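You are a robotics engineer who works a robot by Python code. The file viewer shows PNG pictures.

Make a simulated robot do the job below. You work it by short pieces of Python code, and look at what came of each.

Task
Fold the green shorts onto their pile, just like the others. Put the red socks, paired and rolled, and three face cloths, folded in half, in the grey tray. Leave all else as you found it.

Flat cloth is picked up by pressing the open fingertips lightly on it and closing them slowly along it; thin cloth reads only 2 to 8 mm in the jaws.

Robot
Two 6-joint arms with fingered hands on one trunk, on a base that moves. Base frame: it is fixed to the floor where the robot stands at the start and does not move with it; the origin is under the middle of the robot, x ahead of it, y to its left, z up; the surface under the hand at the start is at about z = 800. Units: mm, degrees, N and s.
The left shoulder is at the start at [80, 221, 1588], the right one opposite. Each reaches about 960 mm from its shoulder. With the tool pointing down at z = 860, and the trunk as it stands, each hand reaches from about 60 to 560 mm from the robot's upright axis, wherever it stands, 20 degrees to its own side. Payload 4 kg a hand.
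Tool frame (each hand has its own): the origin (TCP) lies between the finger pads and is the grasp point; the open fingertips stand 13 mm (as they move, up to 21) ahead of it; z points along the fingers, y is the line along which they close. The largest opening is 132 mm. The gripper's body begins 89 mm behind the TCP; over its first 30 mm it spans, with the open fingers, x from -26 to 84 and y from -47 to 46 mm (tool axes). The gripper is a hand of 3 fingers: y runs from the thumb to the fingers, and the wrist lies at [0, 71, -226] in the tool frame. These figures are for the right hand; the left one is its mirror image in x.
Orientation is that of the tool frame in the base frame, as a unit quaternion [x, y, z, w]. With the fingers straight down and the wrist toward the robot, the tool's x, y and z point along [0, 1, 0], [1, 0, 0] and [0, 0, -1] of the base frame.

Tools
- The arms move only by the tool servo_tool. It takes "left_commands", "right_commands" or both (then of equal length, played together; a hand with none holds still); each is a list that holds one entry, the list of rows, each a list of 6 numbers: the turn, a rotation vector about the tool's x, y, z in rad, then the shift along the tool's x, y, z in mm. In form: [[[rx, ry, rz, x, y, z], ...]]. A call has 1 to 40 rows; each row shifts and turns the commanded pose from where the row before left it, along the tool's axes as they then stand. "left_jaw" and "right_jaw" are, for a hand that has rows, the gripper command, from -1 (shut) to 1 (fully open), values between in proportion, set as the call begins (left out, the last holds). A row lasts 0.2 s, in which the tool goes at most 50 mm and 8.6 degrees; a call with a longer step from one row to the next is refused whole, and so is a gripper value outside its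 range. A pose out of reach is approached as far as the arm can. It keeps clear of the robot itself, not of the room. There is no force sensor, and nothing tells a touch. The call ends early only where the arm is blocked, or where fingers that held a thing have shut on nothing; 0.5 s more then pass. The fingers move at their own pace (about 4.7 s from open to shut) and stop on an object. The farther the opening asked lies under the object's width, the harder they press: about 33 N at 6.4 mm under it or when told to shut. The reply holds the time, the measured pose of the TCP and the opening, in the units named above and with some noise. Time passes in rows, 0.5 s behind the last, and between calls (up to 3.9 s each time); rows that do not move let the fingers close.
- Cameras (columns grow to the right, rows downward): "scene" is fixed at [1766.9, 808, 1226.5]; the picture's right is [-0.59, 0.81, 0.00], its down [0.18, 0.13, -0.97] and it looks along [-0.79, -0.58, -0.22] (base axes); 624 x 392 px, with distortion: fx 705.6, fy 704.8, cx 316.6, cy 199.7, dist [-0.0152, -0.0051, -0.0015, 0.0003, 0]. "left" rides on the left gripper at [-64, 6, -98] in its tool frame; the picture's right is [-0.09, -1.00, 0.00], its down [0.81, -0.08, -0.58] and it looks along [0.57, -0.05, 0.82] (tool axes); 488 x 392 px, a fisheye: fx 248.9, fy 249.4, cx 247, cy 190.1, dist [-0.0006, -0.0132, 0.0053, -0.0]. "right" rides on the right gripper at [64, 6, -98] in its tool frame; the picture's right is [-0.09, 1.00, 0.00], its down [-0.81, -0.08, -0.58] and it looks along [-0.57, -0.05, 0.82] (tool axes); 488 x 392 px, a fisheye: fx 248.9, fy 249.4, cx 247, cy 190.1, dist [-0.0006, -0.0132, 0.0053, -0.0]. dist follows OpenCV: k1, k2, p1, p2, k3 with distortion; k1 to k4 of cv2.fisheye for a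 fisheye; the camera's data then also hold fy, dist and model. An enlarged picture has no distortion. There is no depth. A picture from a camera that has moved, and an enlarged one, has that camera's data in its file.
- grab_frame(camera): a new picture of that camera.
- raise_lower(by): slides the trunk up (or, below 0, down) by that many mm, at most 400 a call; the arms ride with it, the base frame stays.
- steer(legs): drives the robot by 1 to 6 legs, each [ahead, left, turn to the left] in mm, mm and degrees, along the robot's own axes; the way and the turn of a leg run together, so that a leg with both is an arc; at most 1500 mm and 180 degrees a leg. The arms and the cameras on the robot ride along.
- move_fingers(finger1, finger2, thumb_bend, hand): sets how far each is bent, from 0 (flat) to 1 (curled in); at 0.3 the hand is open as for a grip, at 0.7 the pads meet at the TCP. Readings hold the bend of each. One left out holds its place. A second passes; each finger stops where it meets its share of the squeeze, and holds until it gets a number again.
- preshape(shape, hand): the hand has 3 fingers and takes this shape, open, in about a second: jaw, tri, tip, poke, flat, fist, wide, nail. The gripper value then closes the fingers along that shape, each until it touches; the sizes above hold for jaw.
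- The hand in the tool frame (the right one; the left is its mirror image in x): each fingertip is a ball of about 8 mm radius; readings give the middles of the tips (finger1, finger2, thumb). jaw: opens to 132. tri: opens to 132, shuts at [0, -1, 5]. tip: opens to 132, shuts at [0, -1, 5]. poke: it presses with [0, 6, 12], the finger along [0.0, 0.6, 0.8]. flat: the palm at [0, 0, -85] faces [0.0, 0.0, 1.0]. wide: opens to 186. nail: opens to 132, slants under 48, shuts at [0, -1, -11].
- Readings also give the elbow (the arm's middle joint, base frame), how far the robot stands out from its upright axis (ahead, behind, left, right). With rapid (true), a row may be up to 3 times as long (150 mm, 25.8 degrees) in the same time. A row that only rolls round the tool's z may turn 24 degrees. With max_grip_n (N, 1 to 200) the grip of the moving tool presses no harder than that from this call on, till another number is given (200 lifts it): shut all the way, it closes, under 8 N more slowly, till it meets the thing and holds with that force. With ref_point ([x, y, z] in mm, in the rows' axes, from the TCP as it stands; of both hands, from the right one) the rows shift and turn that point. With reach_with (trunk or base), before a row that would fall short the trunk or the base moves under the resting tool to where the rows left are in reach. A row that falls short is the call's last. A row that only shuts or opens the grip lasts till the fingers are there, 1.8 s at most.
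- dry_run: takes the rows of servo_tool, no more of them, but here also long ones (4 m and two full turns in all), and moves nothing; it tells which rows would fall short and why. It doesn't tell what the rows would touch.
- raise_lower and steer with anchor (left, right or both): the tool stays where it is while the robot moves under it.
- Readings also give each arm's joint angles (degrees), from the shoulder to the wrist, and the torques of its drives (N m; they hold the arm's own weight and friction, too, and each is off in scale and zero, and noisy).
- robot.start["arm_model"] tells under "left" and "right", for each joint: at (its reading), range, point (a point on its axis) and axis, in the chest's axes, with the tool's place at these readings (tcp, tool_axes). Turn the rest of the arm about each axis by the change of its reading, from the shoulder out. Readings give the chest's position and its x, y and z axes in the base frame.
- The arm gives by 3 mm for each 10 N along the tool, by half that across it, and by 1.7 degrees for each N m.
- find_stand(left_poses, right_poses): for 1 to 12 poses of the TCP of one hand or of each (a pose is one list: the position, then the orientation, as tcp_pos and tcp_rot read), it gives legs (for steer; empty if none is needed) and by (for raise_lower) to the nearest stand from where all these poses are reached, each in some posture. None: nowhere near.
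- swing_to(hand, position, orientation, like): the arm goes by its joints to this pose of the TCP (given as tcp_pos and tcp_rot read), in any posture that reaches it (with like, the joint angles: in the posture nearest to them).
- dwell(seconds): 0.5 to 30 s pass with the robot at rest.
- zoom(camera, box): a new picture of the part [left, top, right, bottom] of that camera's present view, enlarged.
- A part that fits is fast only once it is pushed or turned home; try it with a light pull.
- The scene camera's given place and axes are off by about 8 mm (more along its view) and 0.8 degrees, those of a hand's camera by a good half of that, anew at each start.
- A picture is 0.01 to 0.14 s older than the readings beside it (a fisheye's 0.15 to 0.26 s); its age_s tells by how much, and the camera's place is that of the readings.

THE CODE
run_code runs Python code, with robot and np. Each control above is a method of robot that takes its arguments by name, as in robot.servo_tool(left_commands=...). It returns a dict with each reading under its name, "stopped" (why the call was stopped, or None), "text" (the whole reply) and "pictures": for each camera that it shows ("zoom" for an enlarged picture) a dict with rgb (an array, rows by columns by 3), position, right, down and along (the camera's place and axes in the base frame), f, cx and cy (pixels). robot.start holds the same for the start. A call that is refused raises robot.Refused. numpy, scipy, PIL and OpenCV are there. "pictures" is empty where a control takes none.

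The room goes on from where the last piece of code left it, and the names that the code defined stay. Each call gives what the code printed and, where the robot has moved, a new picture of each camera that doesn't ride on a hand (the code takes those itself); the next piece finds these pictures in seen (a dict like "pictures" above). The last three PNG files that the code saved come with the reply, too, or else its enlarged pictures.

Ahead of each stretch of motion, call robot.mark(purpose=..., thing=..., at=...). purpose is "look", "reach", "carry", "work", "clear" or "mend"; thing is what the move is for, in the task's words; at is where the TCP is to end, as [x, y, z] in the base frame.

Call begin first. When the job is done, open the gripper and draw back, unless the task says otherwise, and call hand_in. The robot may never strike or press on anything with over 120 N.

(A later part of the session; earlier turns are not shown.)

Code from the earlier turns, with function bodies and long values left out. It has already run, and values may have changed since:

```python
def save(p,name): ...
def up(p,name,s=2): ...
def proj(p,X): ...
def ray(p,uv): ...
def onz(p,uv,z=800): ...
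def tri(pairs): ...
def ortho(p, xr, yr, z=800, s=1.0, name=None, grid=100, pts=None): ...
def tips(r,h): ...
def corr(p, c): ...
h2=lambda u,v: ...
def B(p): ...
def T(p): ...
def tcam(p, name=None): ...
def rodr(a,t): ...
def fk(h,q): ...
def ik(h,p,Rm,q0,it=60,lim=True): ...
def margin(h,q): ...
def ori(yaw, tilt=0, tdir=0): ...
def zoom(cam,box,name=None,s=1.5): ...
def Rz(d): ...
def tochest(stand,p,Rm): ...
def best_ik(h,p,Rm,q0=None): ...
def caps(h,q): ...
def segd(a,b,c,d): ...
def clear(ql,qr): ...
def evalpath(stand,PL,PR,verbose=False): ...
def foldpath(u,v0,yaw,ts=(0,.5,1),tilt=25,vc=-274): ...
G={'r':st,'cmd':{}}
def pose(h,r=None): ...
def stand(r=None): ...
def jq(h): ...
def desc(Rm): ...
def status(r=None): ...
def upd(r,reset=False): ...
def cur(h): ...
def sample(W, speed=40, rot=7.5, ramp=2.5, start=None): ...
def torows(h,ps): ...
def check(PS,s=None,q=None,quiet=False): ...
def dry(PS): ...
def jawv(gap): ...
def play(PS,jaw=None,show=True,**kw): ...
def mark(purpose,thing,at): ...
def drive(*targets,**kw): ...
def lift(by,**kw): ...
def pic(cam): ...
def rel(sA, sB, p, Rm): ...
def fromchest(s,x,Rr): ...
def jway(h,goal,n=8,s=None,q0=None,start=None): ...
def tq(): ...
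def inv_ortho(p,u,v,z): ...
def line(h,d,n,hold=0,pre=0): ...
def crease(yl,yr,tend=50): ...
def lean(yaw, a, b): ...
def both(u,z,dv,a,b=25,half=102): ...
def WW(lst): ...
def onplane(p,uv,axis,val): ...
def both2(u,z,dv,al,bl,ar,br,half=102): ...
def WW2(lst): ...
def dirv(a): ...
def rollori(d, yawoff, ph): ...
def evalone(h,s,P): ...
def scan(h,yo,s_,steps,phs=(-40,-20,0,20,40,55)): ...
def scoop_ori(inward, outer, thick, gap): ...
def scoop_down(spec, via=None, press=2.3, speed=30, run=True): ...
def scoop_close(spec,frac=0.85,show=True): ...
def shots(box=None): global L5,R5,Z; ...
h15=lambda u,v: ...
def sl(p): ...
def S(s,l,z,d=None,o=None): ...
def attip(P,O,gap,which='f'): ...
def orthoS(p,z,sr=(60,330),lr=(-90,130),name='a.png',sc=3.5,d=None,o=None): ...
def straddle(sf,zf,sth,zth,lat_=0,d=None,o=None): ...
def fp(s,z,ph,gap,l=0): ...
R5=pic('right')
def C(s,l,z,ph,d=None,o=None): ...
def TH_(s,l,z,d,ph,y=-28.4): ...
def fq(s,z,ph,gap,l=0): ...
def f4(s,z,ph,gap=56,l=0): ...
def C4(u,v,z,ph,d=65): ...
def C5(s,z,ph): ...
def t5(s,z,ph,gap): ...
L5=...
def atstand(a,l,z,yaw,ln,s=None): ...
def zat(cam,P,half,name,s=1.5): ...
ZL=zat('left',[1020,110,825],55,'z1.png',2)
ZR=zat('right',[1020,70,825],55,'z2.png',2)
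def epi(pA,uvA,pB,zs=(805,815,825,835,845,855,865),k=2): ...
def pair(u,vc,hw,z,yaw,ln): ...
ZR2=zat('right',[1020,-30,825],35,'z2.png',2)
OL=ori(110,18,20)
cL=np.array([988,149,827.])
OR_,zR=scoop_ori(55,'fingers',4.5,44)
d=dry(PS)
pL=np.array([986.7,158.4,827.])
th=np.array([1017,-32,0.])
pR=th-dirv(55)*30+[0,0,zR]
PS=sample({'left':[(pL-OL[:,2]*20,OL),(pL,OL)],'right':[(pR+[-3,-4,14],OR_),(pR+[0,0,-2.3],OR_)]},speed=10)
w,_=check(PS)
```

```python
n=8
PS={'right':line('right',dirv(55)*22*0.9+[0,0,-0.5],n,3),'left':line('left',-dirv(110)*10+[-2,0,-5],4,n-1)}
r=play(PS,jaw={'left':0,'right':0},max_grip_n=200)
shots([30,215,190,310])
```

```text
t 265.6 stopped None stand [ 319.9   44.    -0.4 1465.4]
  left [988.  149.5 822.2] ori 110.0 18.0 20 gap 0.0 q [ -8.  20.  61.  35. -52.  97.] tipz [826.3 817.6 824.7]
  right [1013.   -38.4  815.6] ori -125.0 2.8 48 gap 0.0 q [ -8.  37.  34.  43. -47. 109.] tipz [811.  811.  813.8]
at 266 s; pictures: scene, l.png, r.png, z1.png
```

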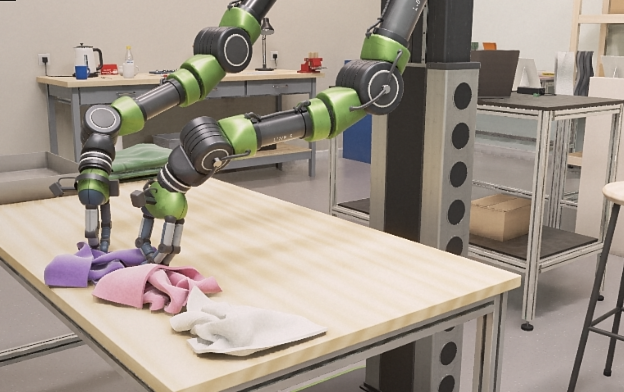

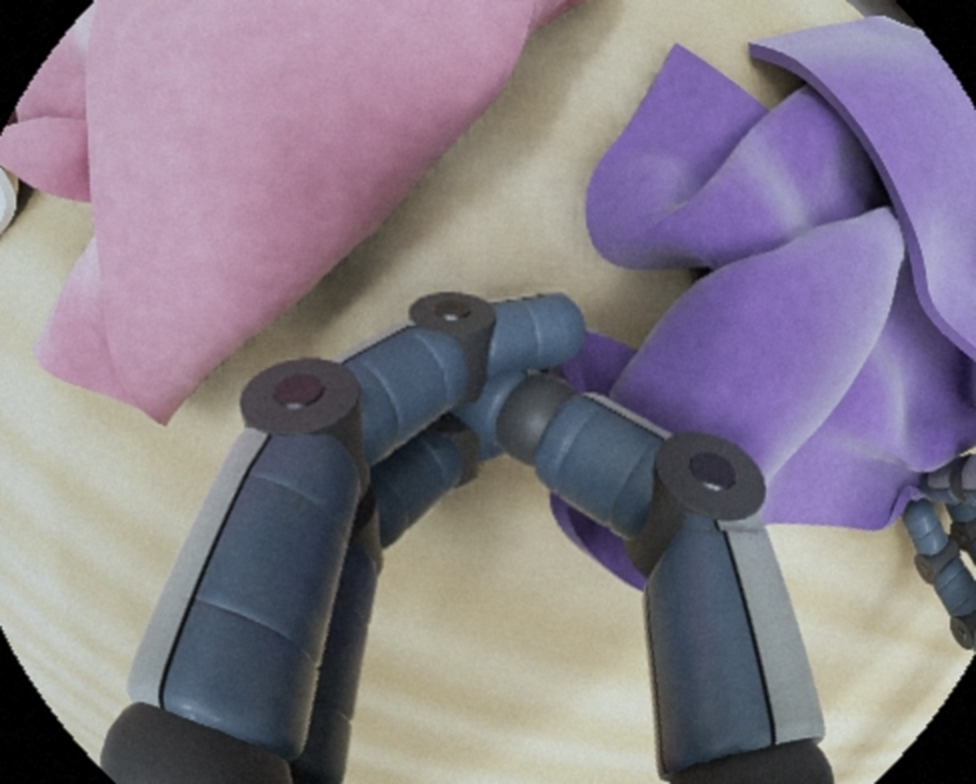

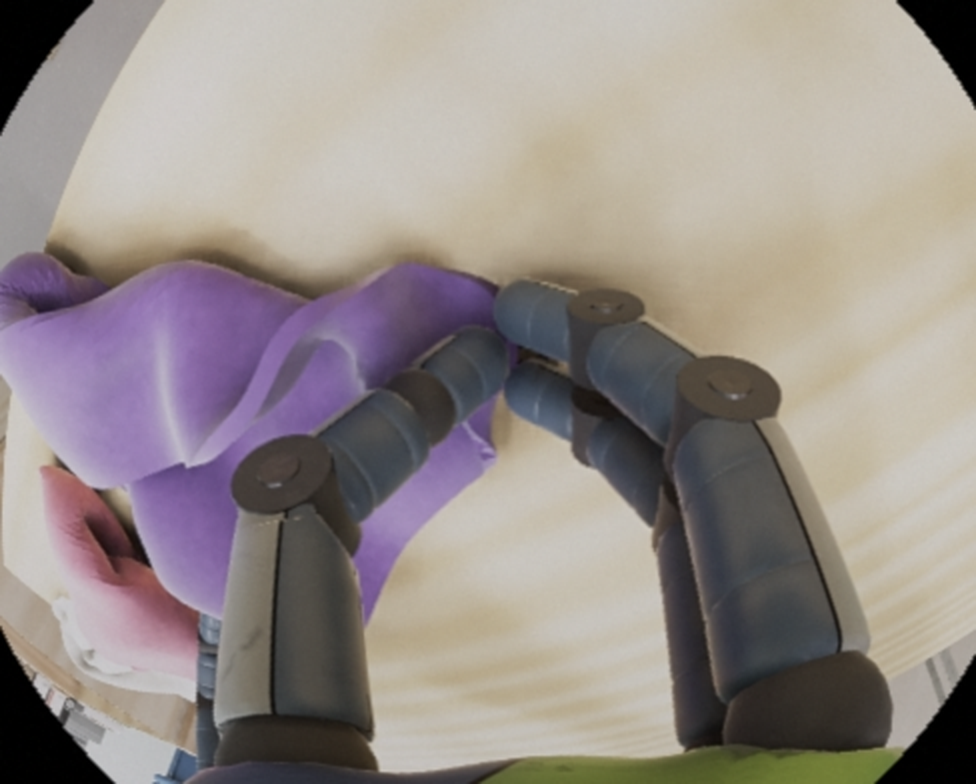

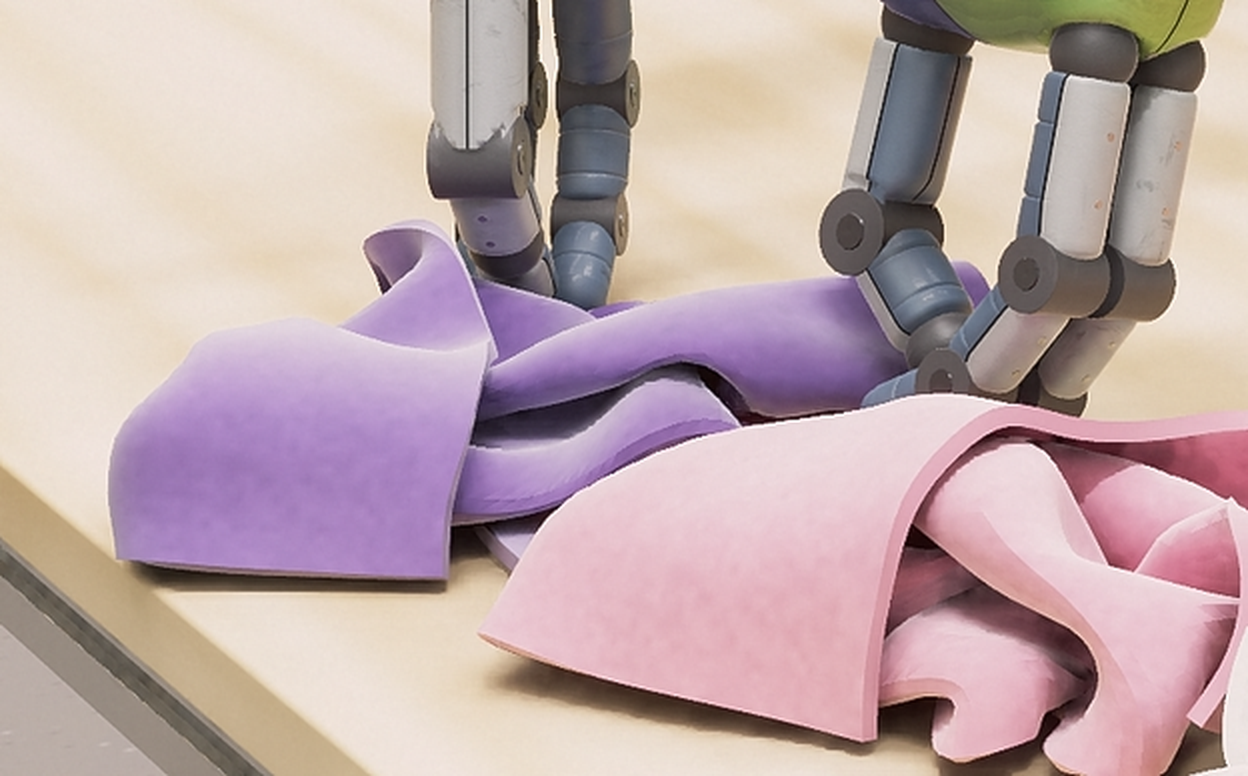

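```python
r=G['r']; print(r['text'][:1500])
zat('left',pose('left')[0],55,'z1.png',1.6); zat('right',pose('right')[0],45,'z2.png',1.6)
_=tcam(zoom('right',[60,230,180,350],'z3.png',1.4),'right')
```

```text
time_s: 265.6
left_tcp_pos: [992.4, -116.9, 822.2]
left_tcp_rot: [-0.04, 0.987, 0.007, 0.156]
left_finger_gap: 0.0
left_shape: jaw
left_bend: [0.78, 0.77, 0.76]
left_fingertips: [[-11.9, -8.8, -0.5], [12.6, -7.8, 0.7], [0.4, 8.1, -2.7]]
left_joint angles: [-8.3, 20.1, 0.0, 61.4, 34.9, -51.8, 97.3]
left_joint torques: [0.22, 13.06, -0.87, 5.62, 0.27, 0.22, 0.31]
left_elbow: [611.0, 83.0, 1126.0]
right_tcp_pos: [966.8, -304.7, 815.6]
right_tcp_rot: [0.905, -0.425, 0.013, -0.021]
right_finger_gap: 0.0
right_shape: jaw
right_bend: [0.72, 0.72, 0.72]
right_fingertips: [[12.2, 2.4, 4.6], [-11.9, 3.7, 4.4], [-0.4, -4.8, 2.0]]
right_joint angles: [-7.5, 36.8, 0.0, 33.8, 43.0, -47.4, 108.6]
right_joint torques: [0.2, 14.51, 0.45, 6.04, -0.01, -0.05, -0.03]
right_elbow: [594.0, -311.0, 1188.0]
left joints allow a turn about the tool's z of: [90.0, -50.0]
right joints allow a turn about the tool's z of: [40.0, -10.0]
trunk travel left (down, up): [-718.0, 122.0]
robot x, y, heading: [320.2, -42.1, -15.7]
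stands out: [760.0, 290.0, 300.0, 300.0]
chest position: [327.2, -41.8, 1465.4]
chest axes: [[0.9628, -0.2702, -0.0025], [0.2702, 0.9628, -0.0001], [0.0024, -0.0005, 1.0]]
at 269 s; pictures: z1.png, z2.png, z3.png
```

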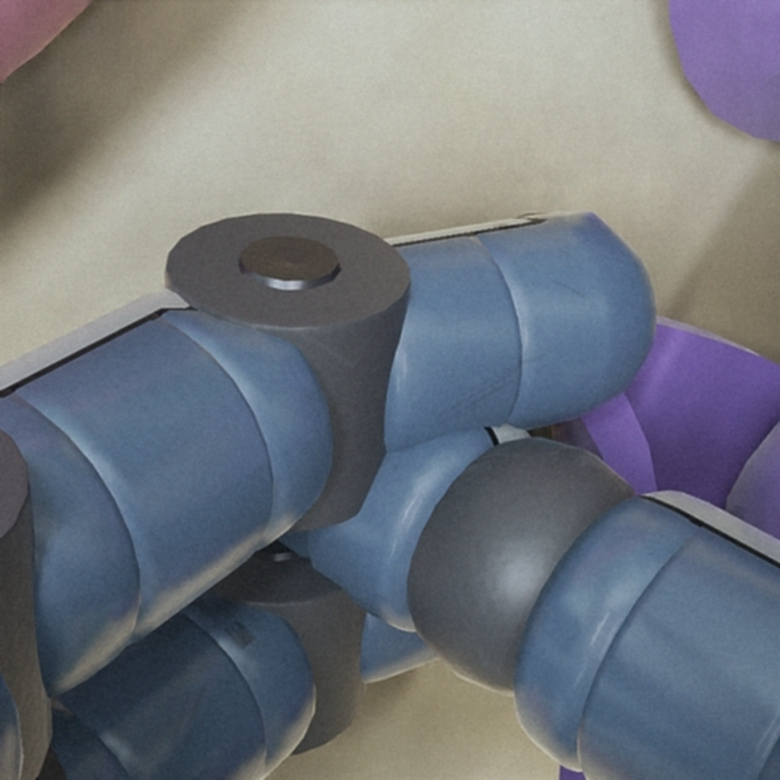

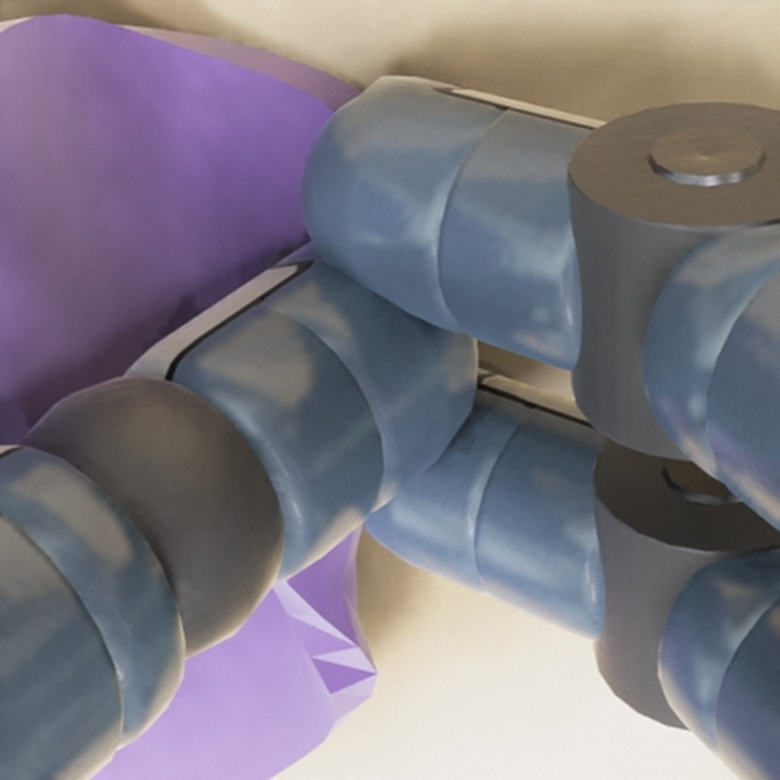

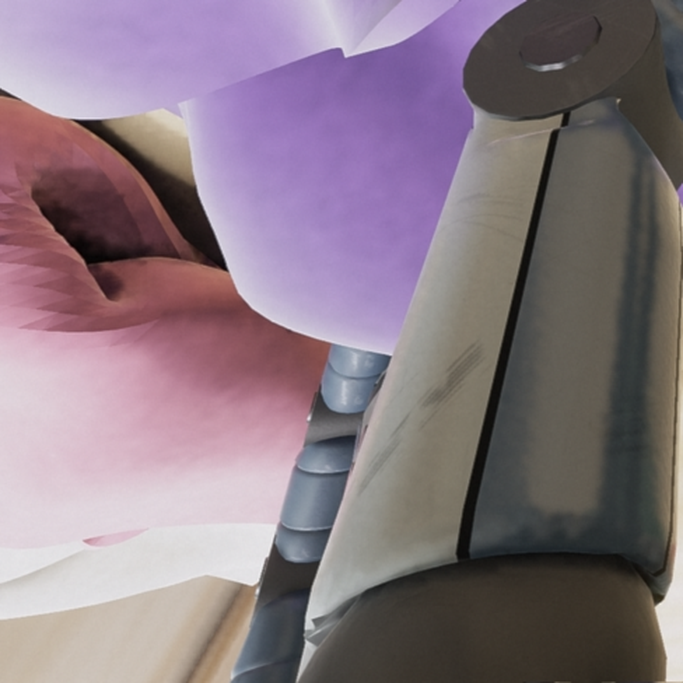

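```python
mark('mend','face cloths',cur('right')[0]+[0,0,40])
PS={'right':line('right',[-3,-3,42],4),'left':line('left',[-8,3,42],4)}
r=play(PS); shots([30,215,190,310]); print(r['left_bend'],r['right_bend'])
```

```text
t 270.6 stopped None stand [ 320.    44.    -0.4 1465.4]
  left [979.5 152.9 864.3] ori 110.0 18.0 20 gap 0.0 q [ -8.  17.  73.  32. -59. 103.] tipz [867.9 860.3 866.1]
  right [1007.6  -42.1  854.4] ori -125.0 2.8 50 gap 0.0 q [ -7.  31.  51.  37. -56. 118.] tipz [849.2 851.1 852.6]
[0.77, 0.76, 0.75] [0.73, 0.73, 0.73]
at 271 s; pictures: scene, l.png, r.png, z1.png
```

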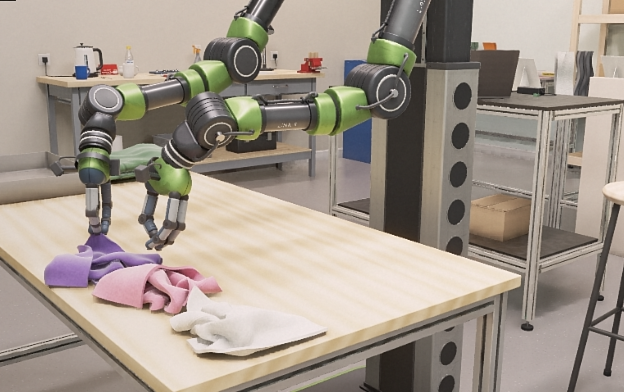

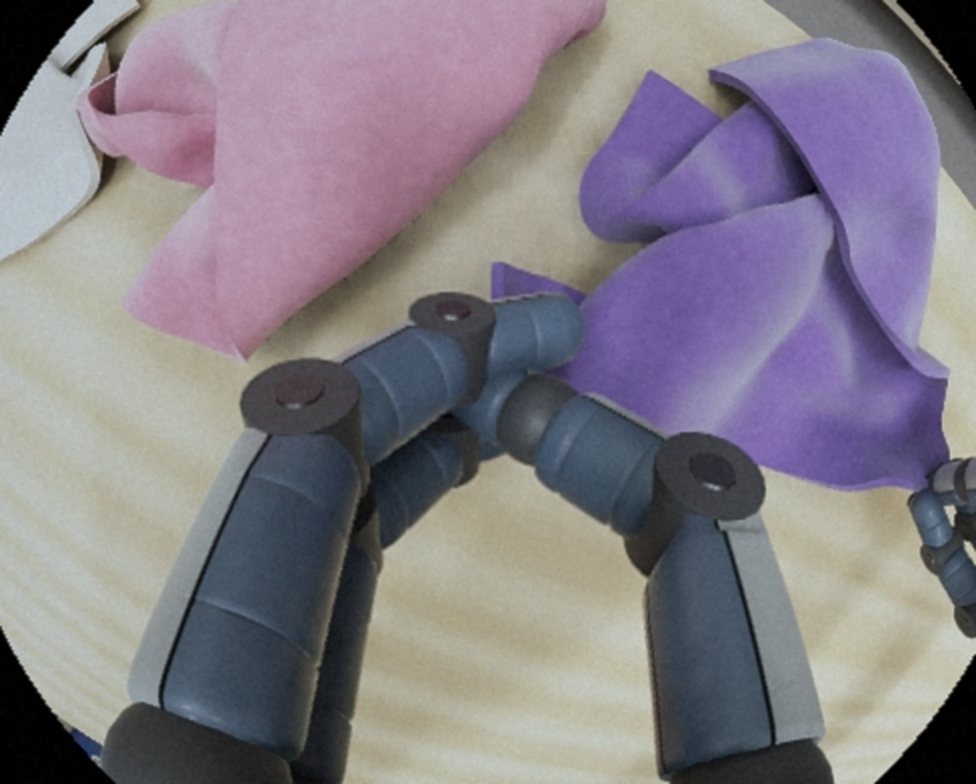

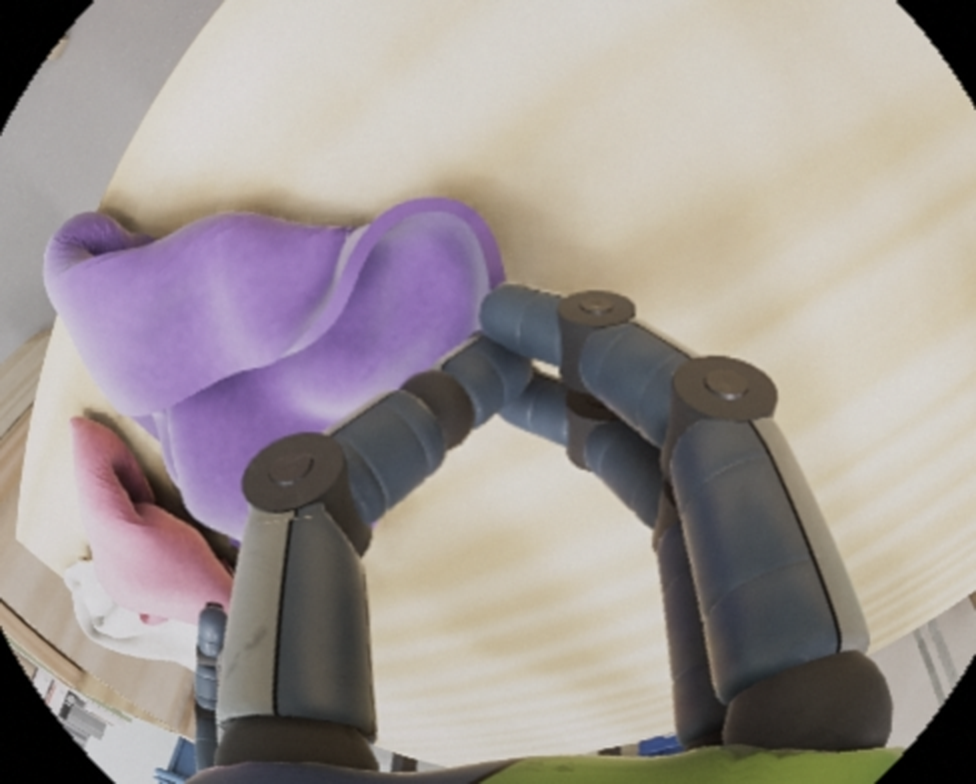

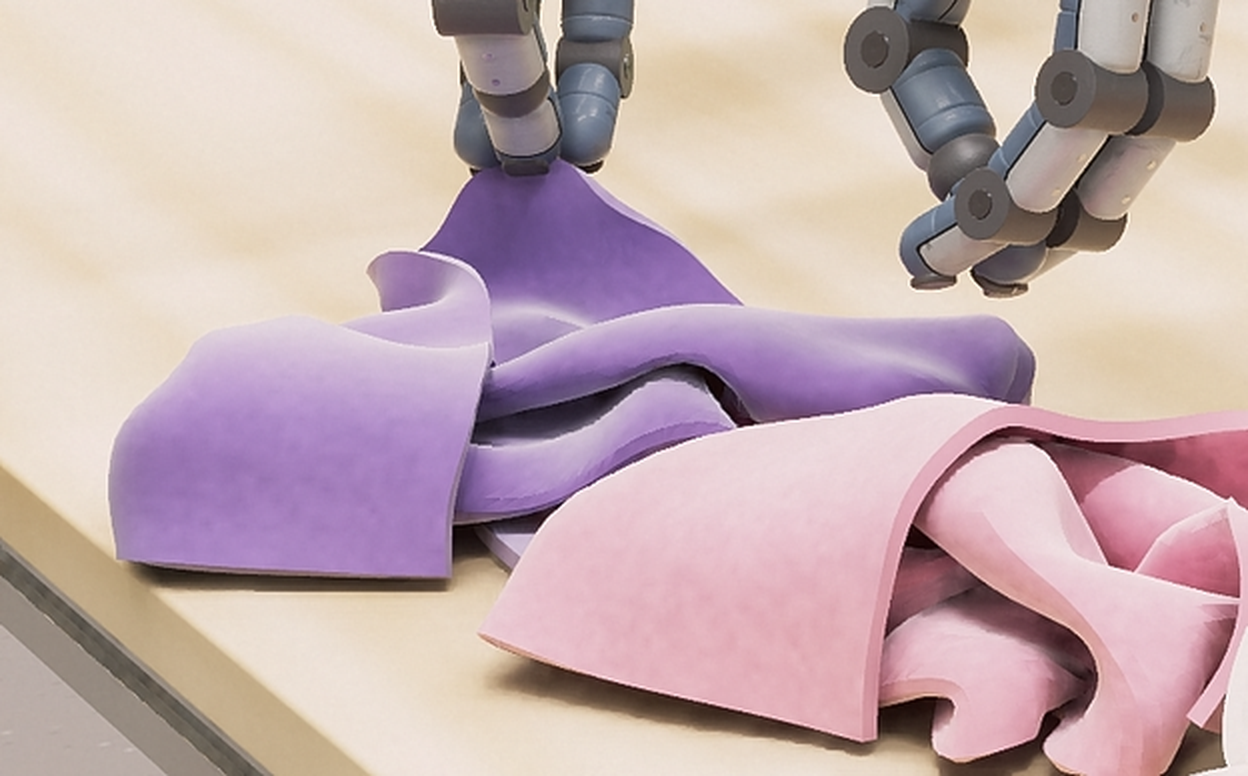

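```python
PS={'left':line('left',[-6,4,8],4,5)}
r=play(PS,jaw={'left':46}); 
L5=pic('left');R5=pic('right')
ZL=zat('left',[1000,140,825],70,'z1.png',2); ZR=zat('right',[1000,140,825],60,'z2.png',2); ZS=zat('scene',[1005,-40,850],22,'z3.png',1.5)
```

```text
t 274.4 stopped None stand [ 320.    44.    -0.4 1465.4]
  left [973.8 156.7 872.2] ori 110.0 18.0 20 gap 46.6 q [ -8.  16.  76.  31. -61. 104.] tipz [871.  862.5 868.1]
  right [1007.6  -42.1  854.6] ori -125.0 2.8 50 gap 0.0 q [ -7.  31.  51.  37. -56. 118.] tipz [849.4 851.3 852.8]
at 274 s; pictures: scene, z1.png, z2.png, z3.png
```

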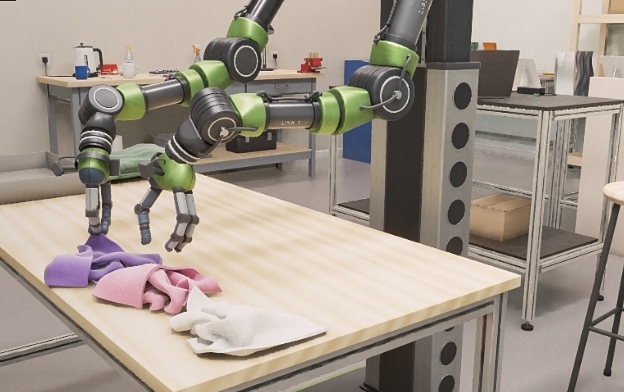

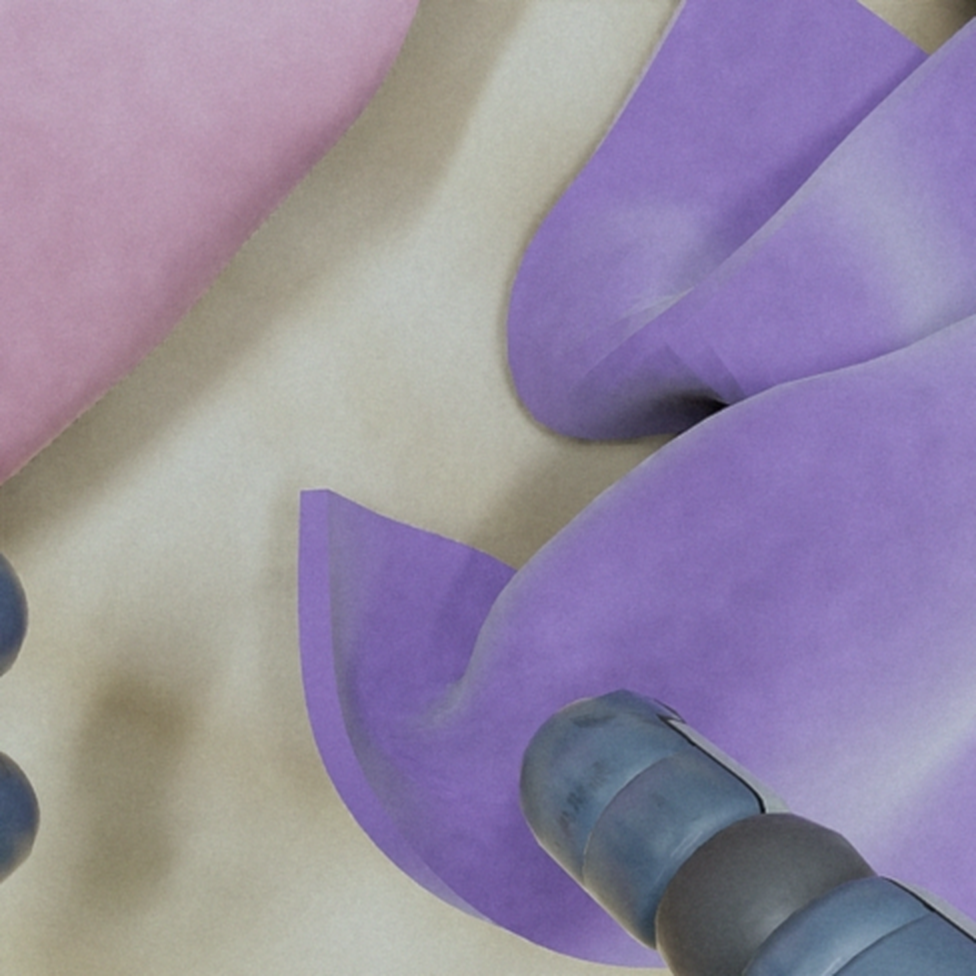

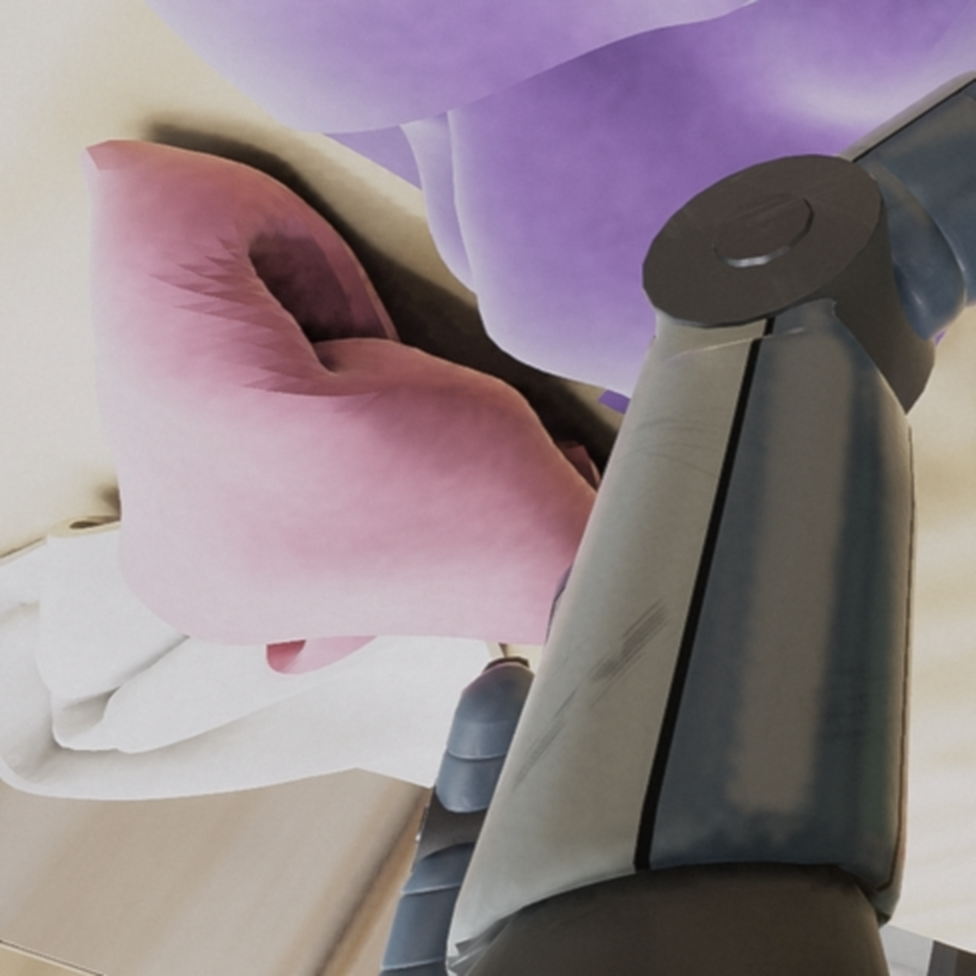

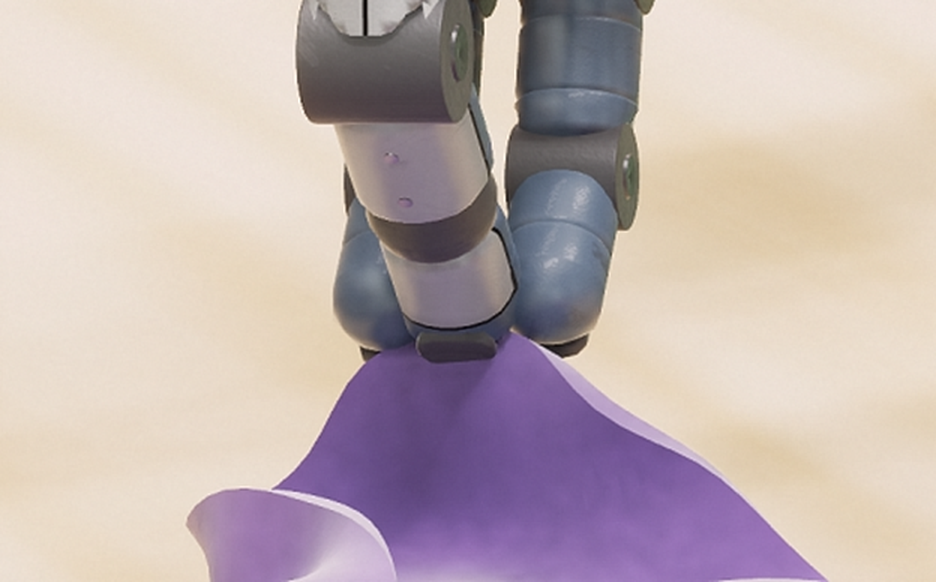

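```python
print(tri([(ZL,h2(315,490)),(ZR,h2(606,396))]))
ortho(ZL,(940,1030),(90,190),815,7,'o.png',grid=10)
ZS=zat('scene',[985,140,830],22,'z3.png',1.5)
```

```text
(array([999.3, 157.9, 819.2]), [0.6, 0.6])
at 274 s; pictures: o.png, z3.png
```

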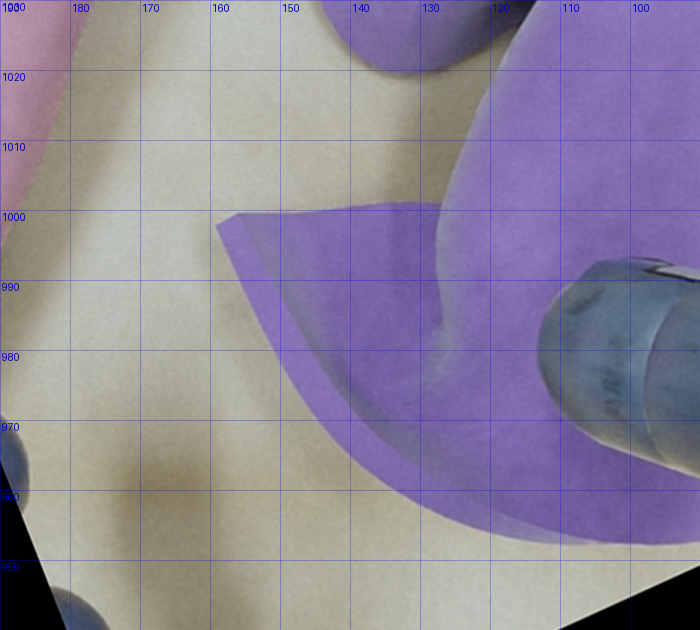

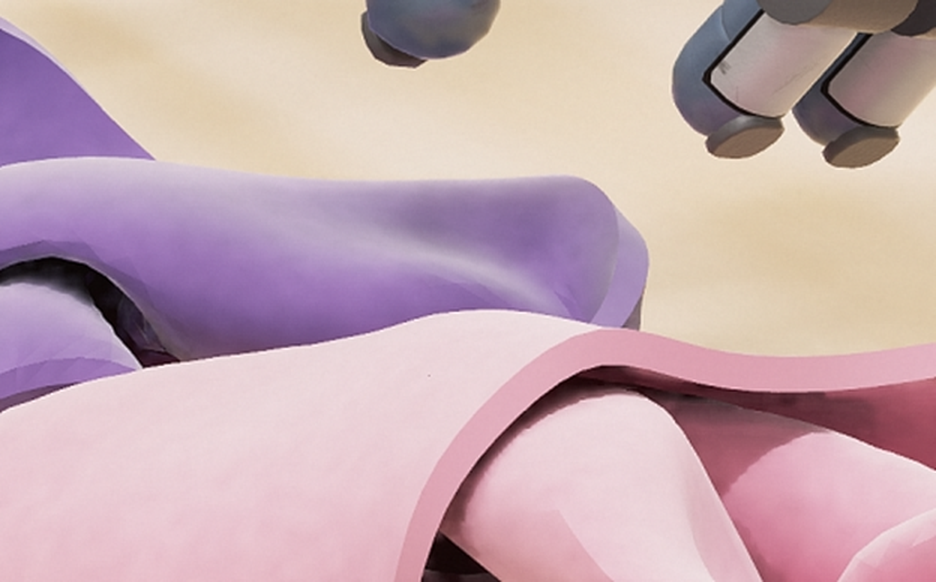

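```python
OL,zL=scoop_ori(-55,'fingers',6,46); th=np.array([985,131,0.]); pL=th-dirv(-55)*31+[0,0,zL]
mark('mend','face cloths',pL)
PS=sample({'left':[(pL+[0,0,35],OL),(pL+[0,0,-2],OL)]},speed=16,rot=6)
w,_=check(PS); r=play(PS)
shots([30,215,190,310])
```

```text
check 9 rows {'err': 0.3, 'marg': 51.8, 'clear': 101.4, 'jump': 3.6, 'elbz': 1118.6} [] {'left': [-4.0, 24.0, 54.0, 41.0, -55.0, 112.0]}
t 276.6 stopped None stand [ 320.    44.    -0.4 1465.6]
  left [967.6 156.7 818.7] ori 125.2 4.8 -56 gap 46.2 q [ -4.  23.  57.  41. -56. 113.] tipz [811.9 810.9 818. ]
  right [1006.9  -42.2  854.9] ori -125.0 2.8 50 gap 0.0 q [ -7.  31.  51.  37. -56. 118.] tipz [849.7 851.6 853.1]
at 277 s; pictures: scene, l.png, r.png, z1.png
```

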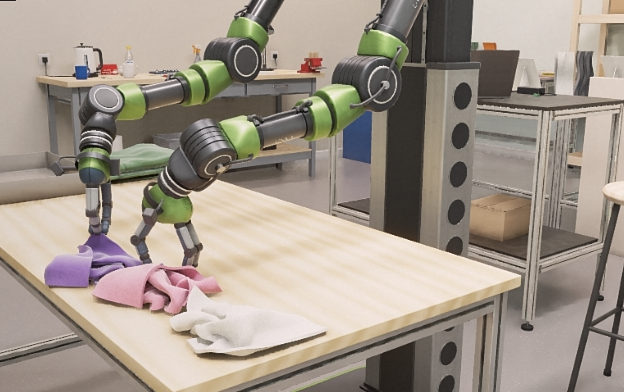

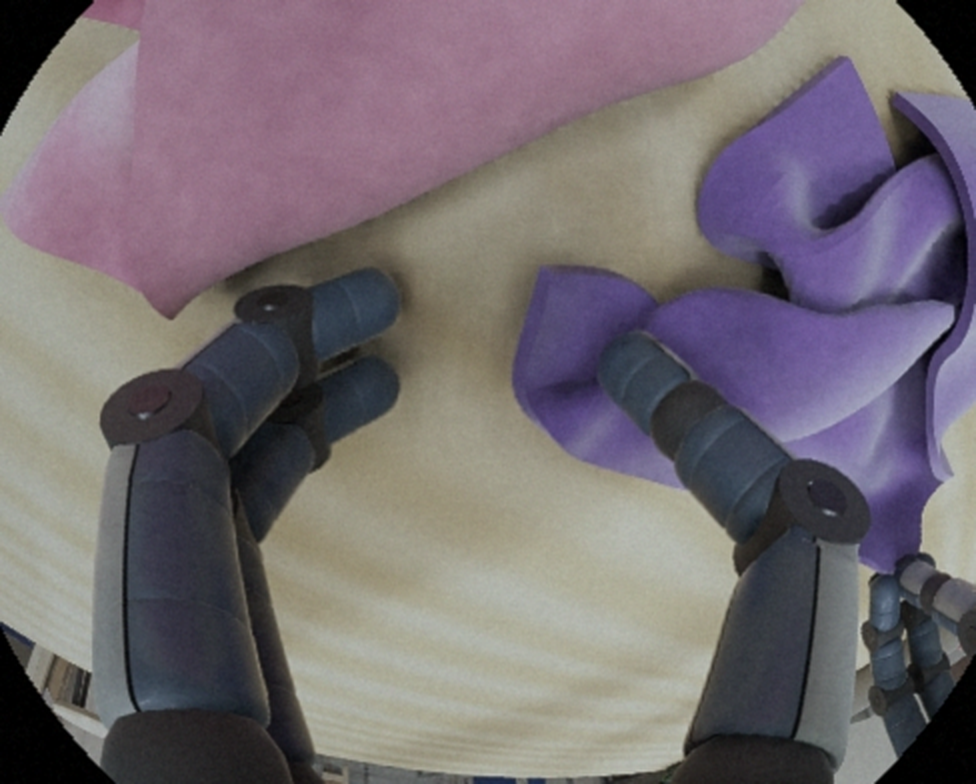

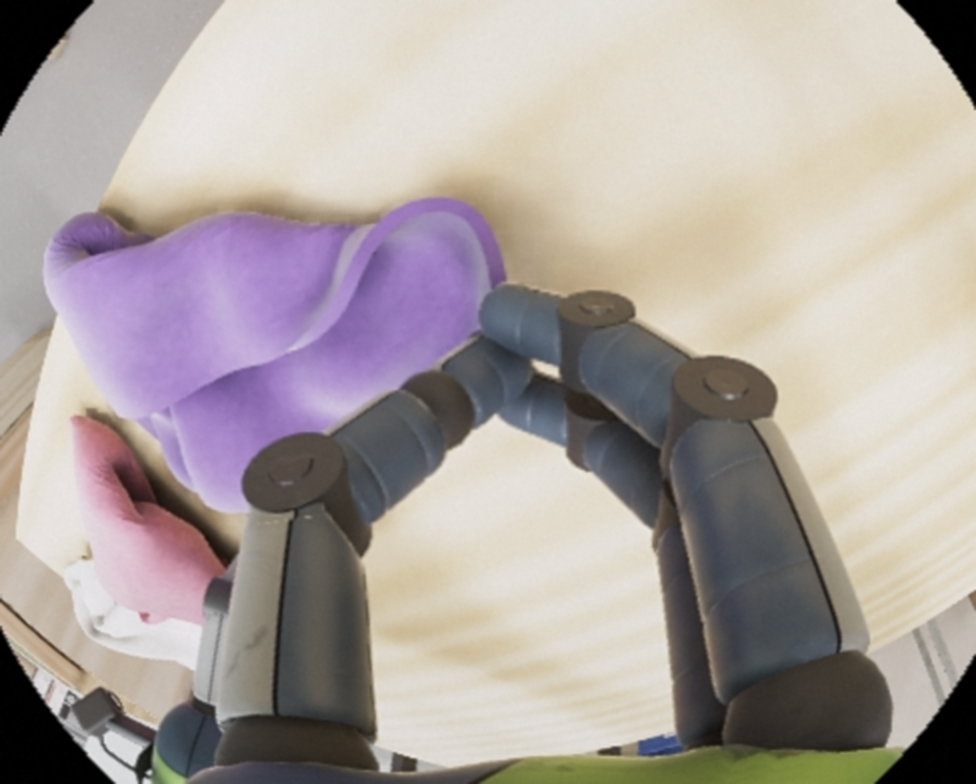

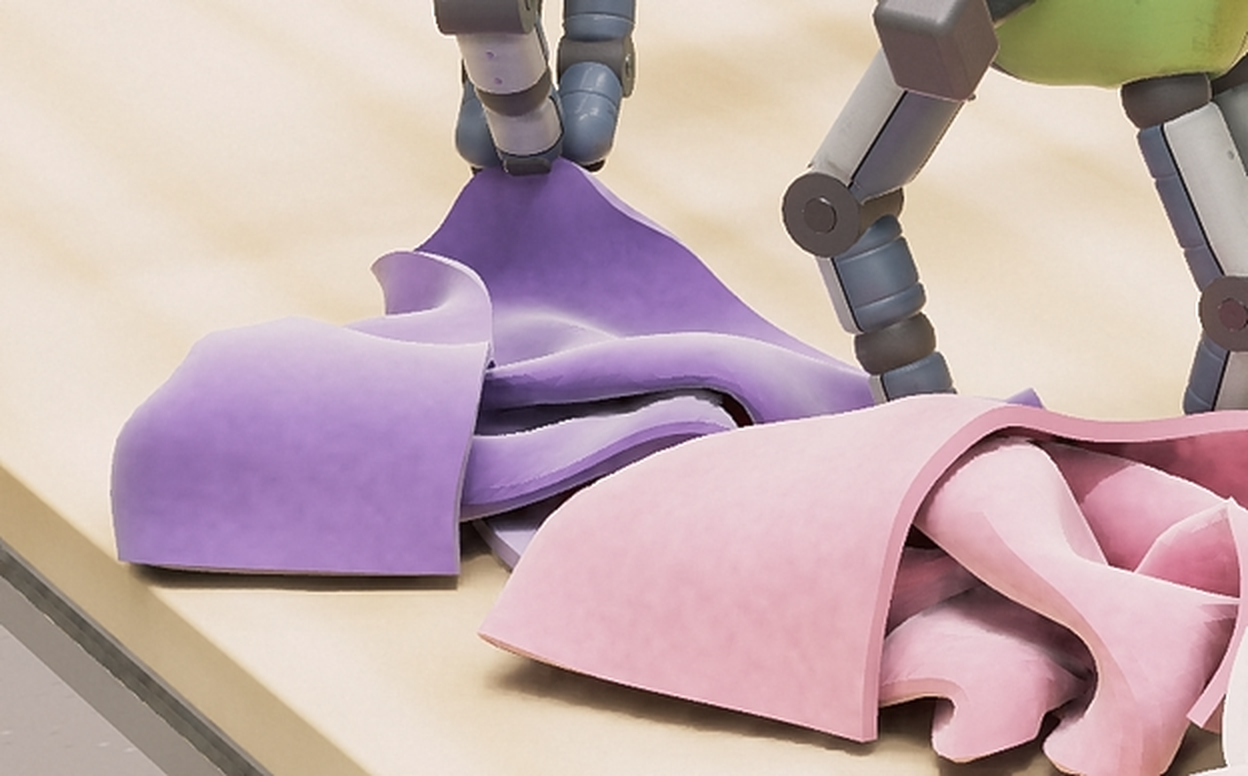

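```python
print(cur('left')[0])
PS={'left':line('left',dirv(-55)*23*0.9+[0,0,0.5],8,4)}
r=play(PS,jaw={'left':0})
shots([30,215,190,310]); print(r['left_bend'],r['left_fingertips'])
```

```text
[967.21913047 156.39371337 814.39369563]
t 279.6 stopped None stand [ 320.    44.    -0.4 1465.4]
  left [979.9 140.6 818. ] ori 125.2 4.6 -56 gap 1.9 q [ -5.  26.  53.  41. -54. 113.] tipz [812.8 813.7 816. ]
  right [1007.8  -42.2  854.8] ori -125.0 2.8 50 gap 0.0 q [ -7.  31.  51.  37. -56. 118.] tipz [849.6 851.5 853. ]
[0.71, 0.73, 0.66] [[-11.3, 3.7, 4.9], [12.4, 1.0, 4.3], [0.4, -11.8, 3.0]]
at 280 s; pictures: scene, l.png, r.png, z1.png
```

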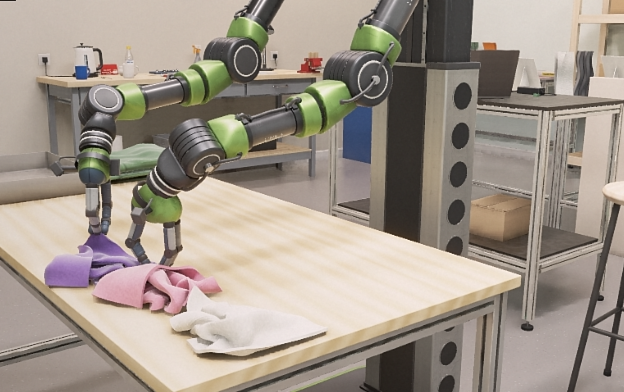

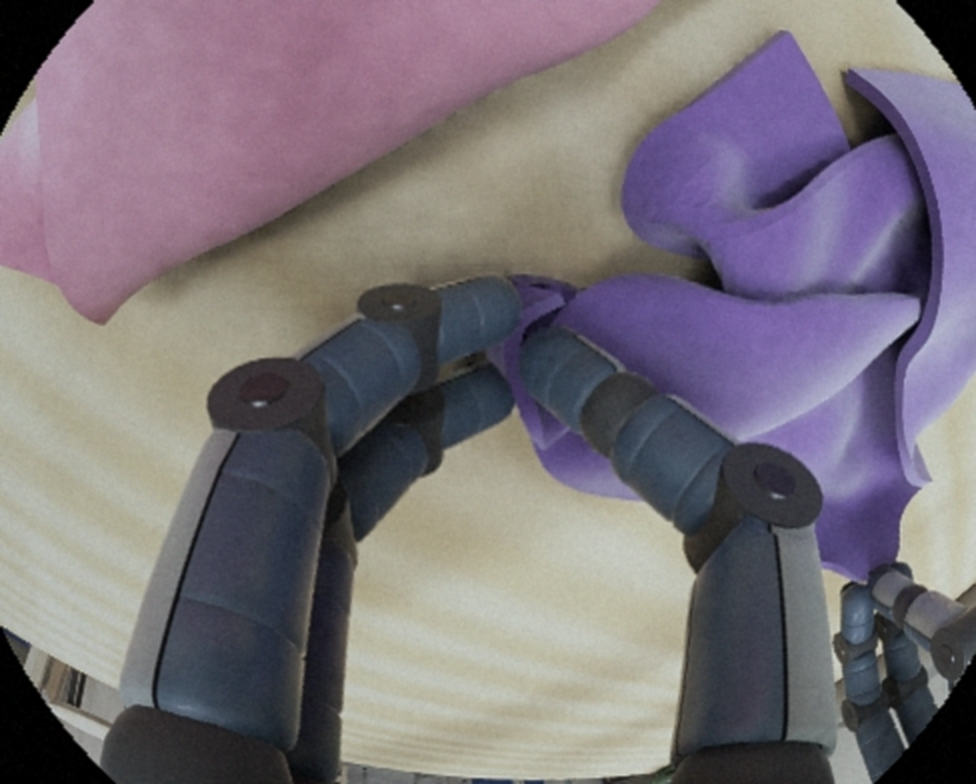

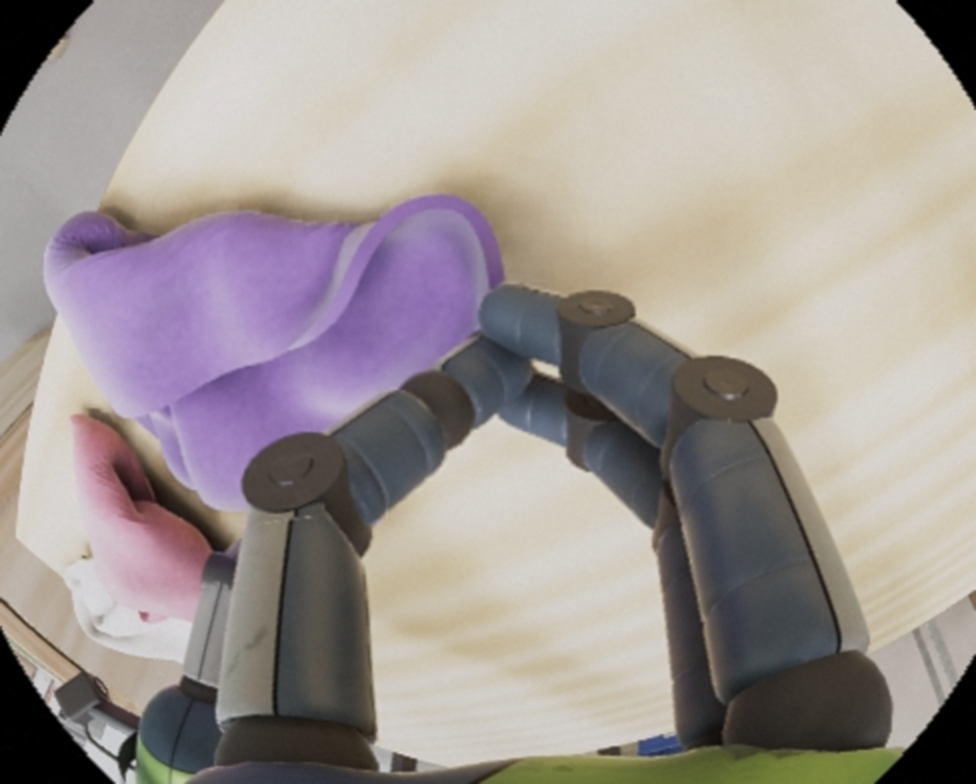

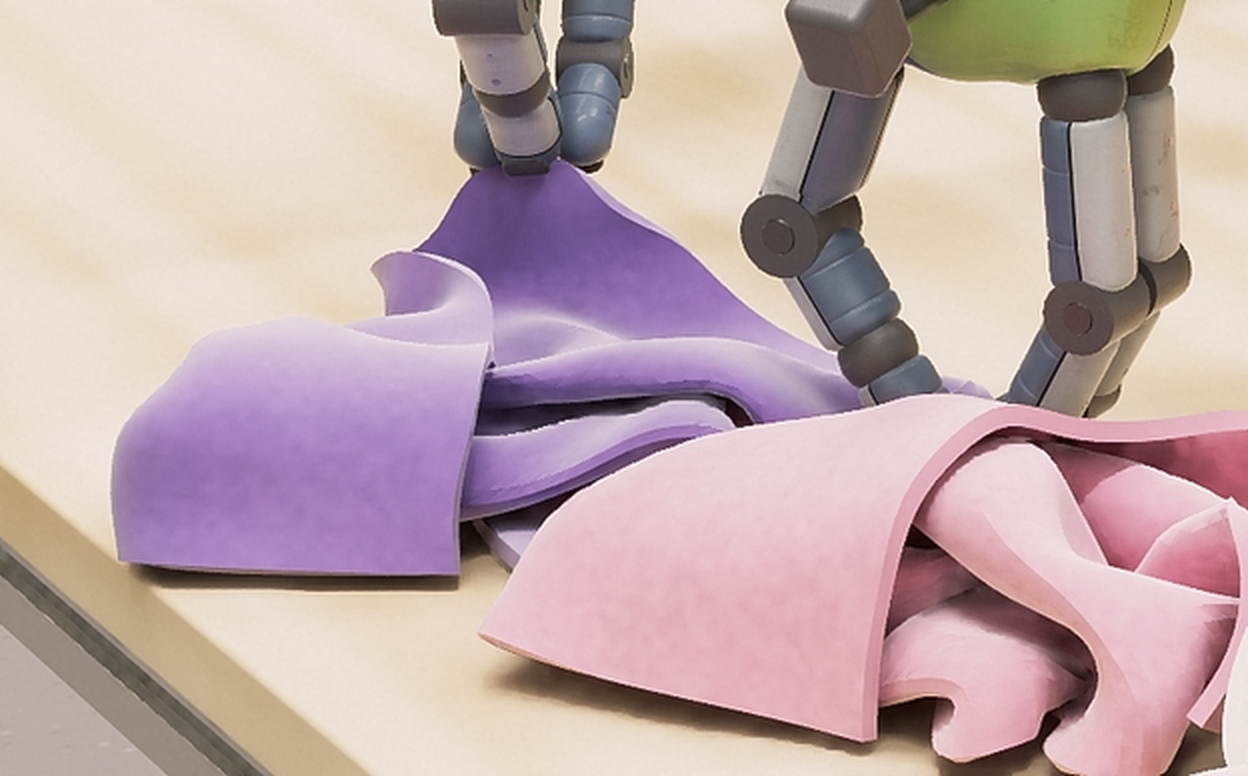

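```python
mark('carry','face cloths',[880,-60,1125])
a=pair(960,45,97,900,127,10); b=pair(905,40,100,1010,130,22); c=pair(880,40,102,1125,130,30)
PS=sample({'left':[(cur('left')[0]+[-2,-1,30],cur('left')[1]),a[0],b[0],c[0]],'right':[(cur('right')[0]+[-8,0,8],cur('right')[1]),a[1],b[1],c[1]]},speed=26)
w,_=check(PS); d=dry(PS)
if w['err']<3 and 'every row' in d['text']:
    r=play(PS); shots([60,50,330,290]); print(r['left_bend'],r['right_bend'])
```

```text
check 16 rows {'err': 0.2, 'marg': 17.2, 'clear': 94.3, 'jump': 11.3, 'elbz': 1092.0} [] {'left': [-12.0, 3.0, 130.0, 20.0, -73.0, 138.0], 'right': [-11.0, 3.0, 130.0, 22.0, -73.0, 137.0]}
dry: every row is in reach
left fingertips at the last pose, as now bent (base frame): [[897.0, -86.0, 1124.0], [878.0, -100.0, 1117.0], [891.0, -106.0, 1127.0]]
right fingertips at the last pose, as now bent (base frame): [[840.0, -302.0, 1125.0], [827.0, -283.0, 1117.0], [836.0, -289.0, 1125.0]]
t 283.3 stopped None stand [ 320.    44.    -0.4 1465.4]
  left [ 879.5  142.9 1125.2] ori 130.1 29.8 0 gap 0.4 q [-12.   2. 131.  20. -73. 138.] tipz [1128.9 1117.5 1127. ]
  right [ 879.7  -60.4 1124.6] ori -129.8 30.0 0 gap 0.0 q [-11.   2. 131.  21. -73. 137.] tipz [1129.2 1119.7 1124.3]
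[0.75, 0.74, 0.68] [0.76, 0.76, 0.76]
at 284 s; pictures: scene, l.png, r.png, z1.png
```

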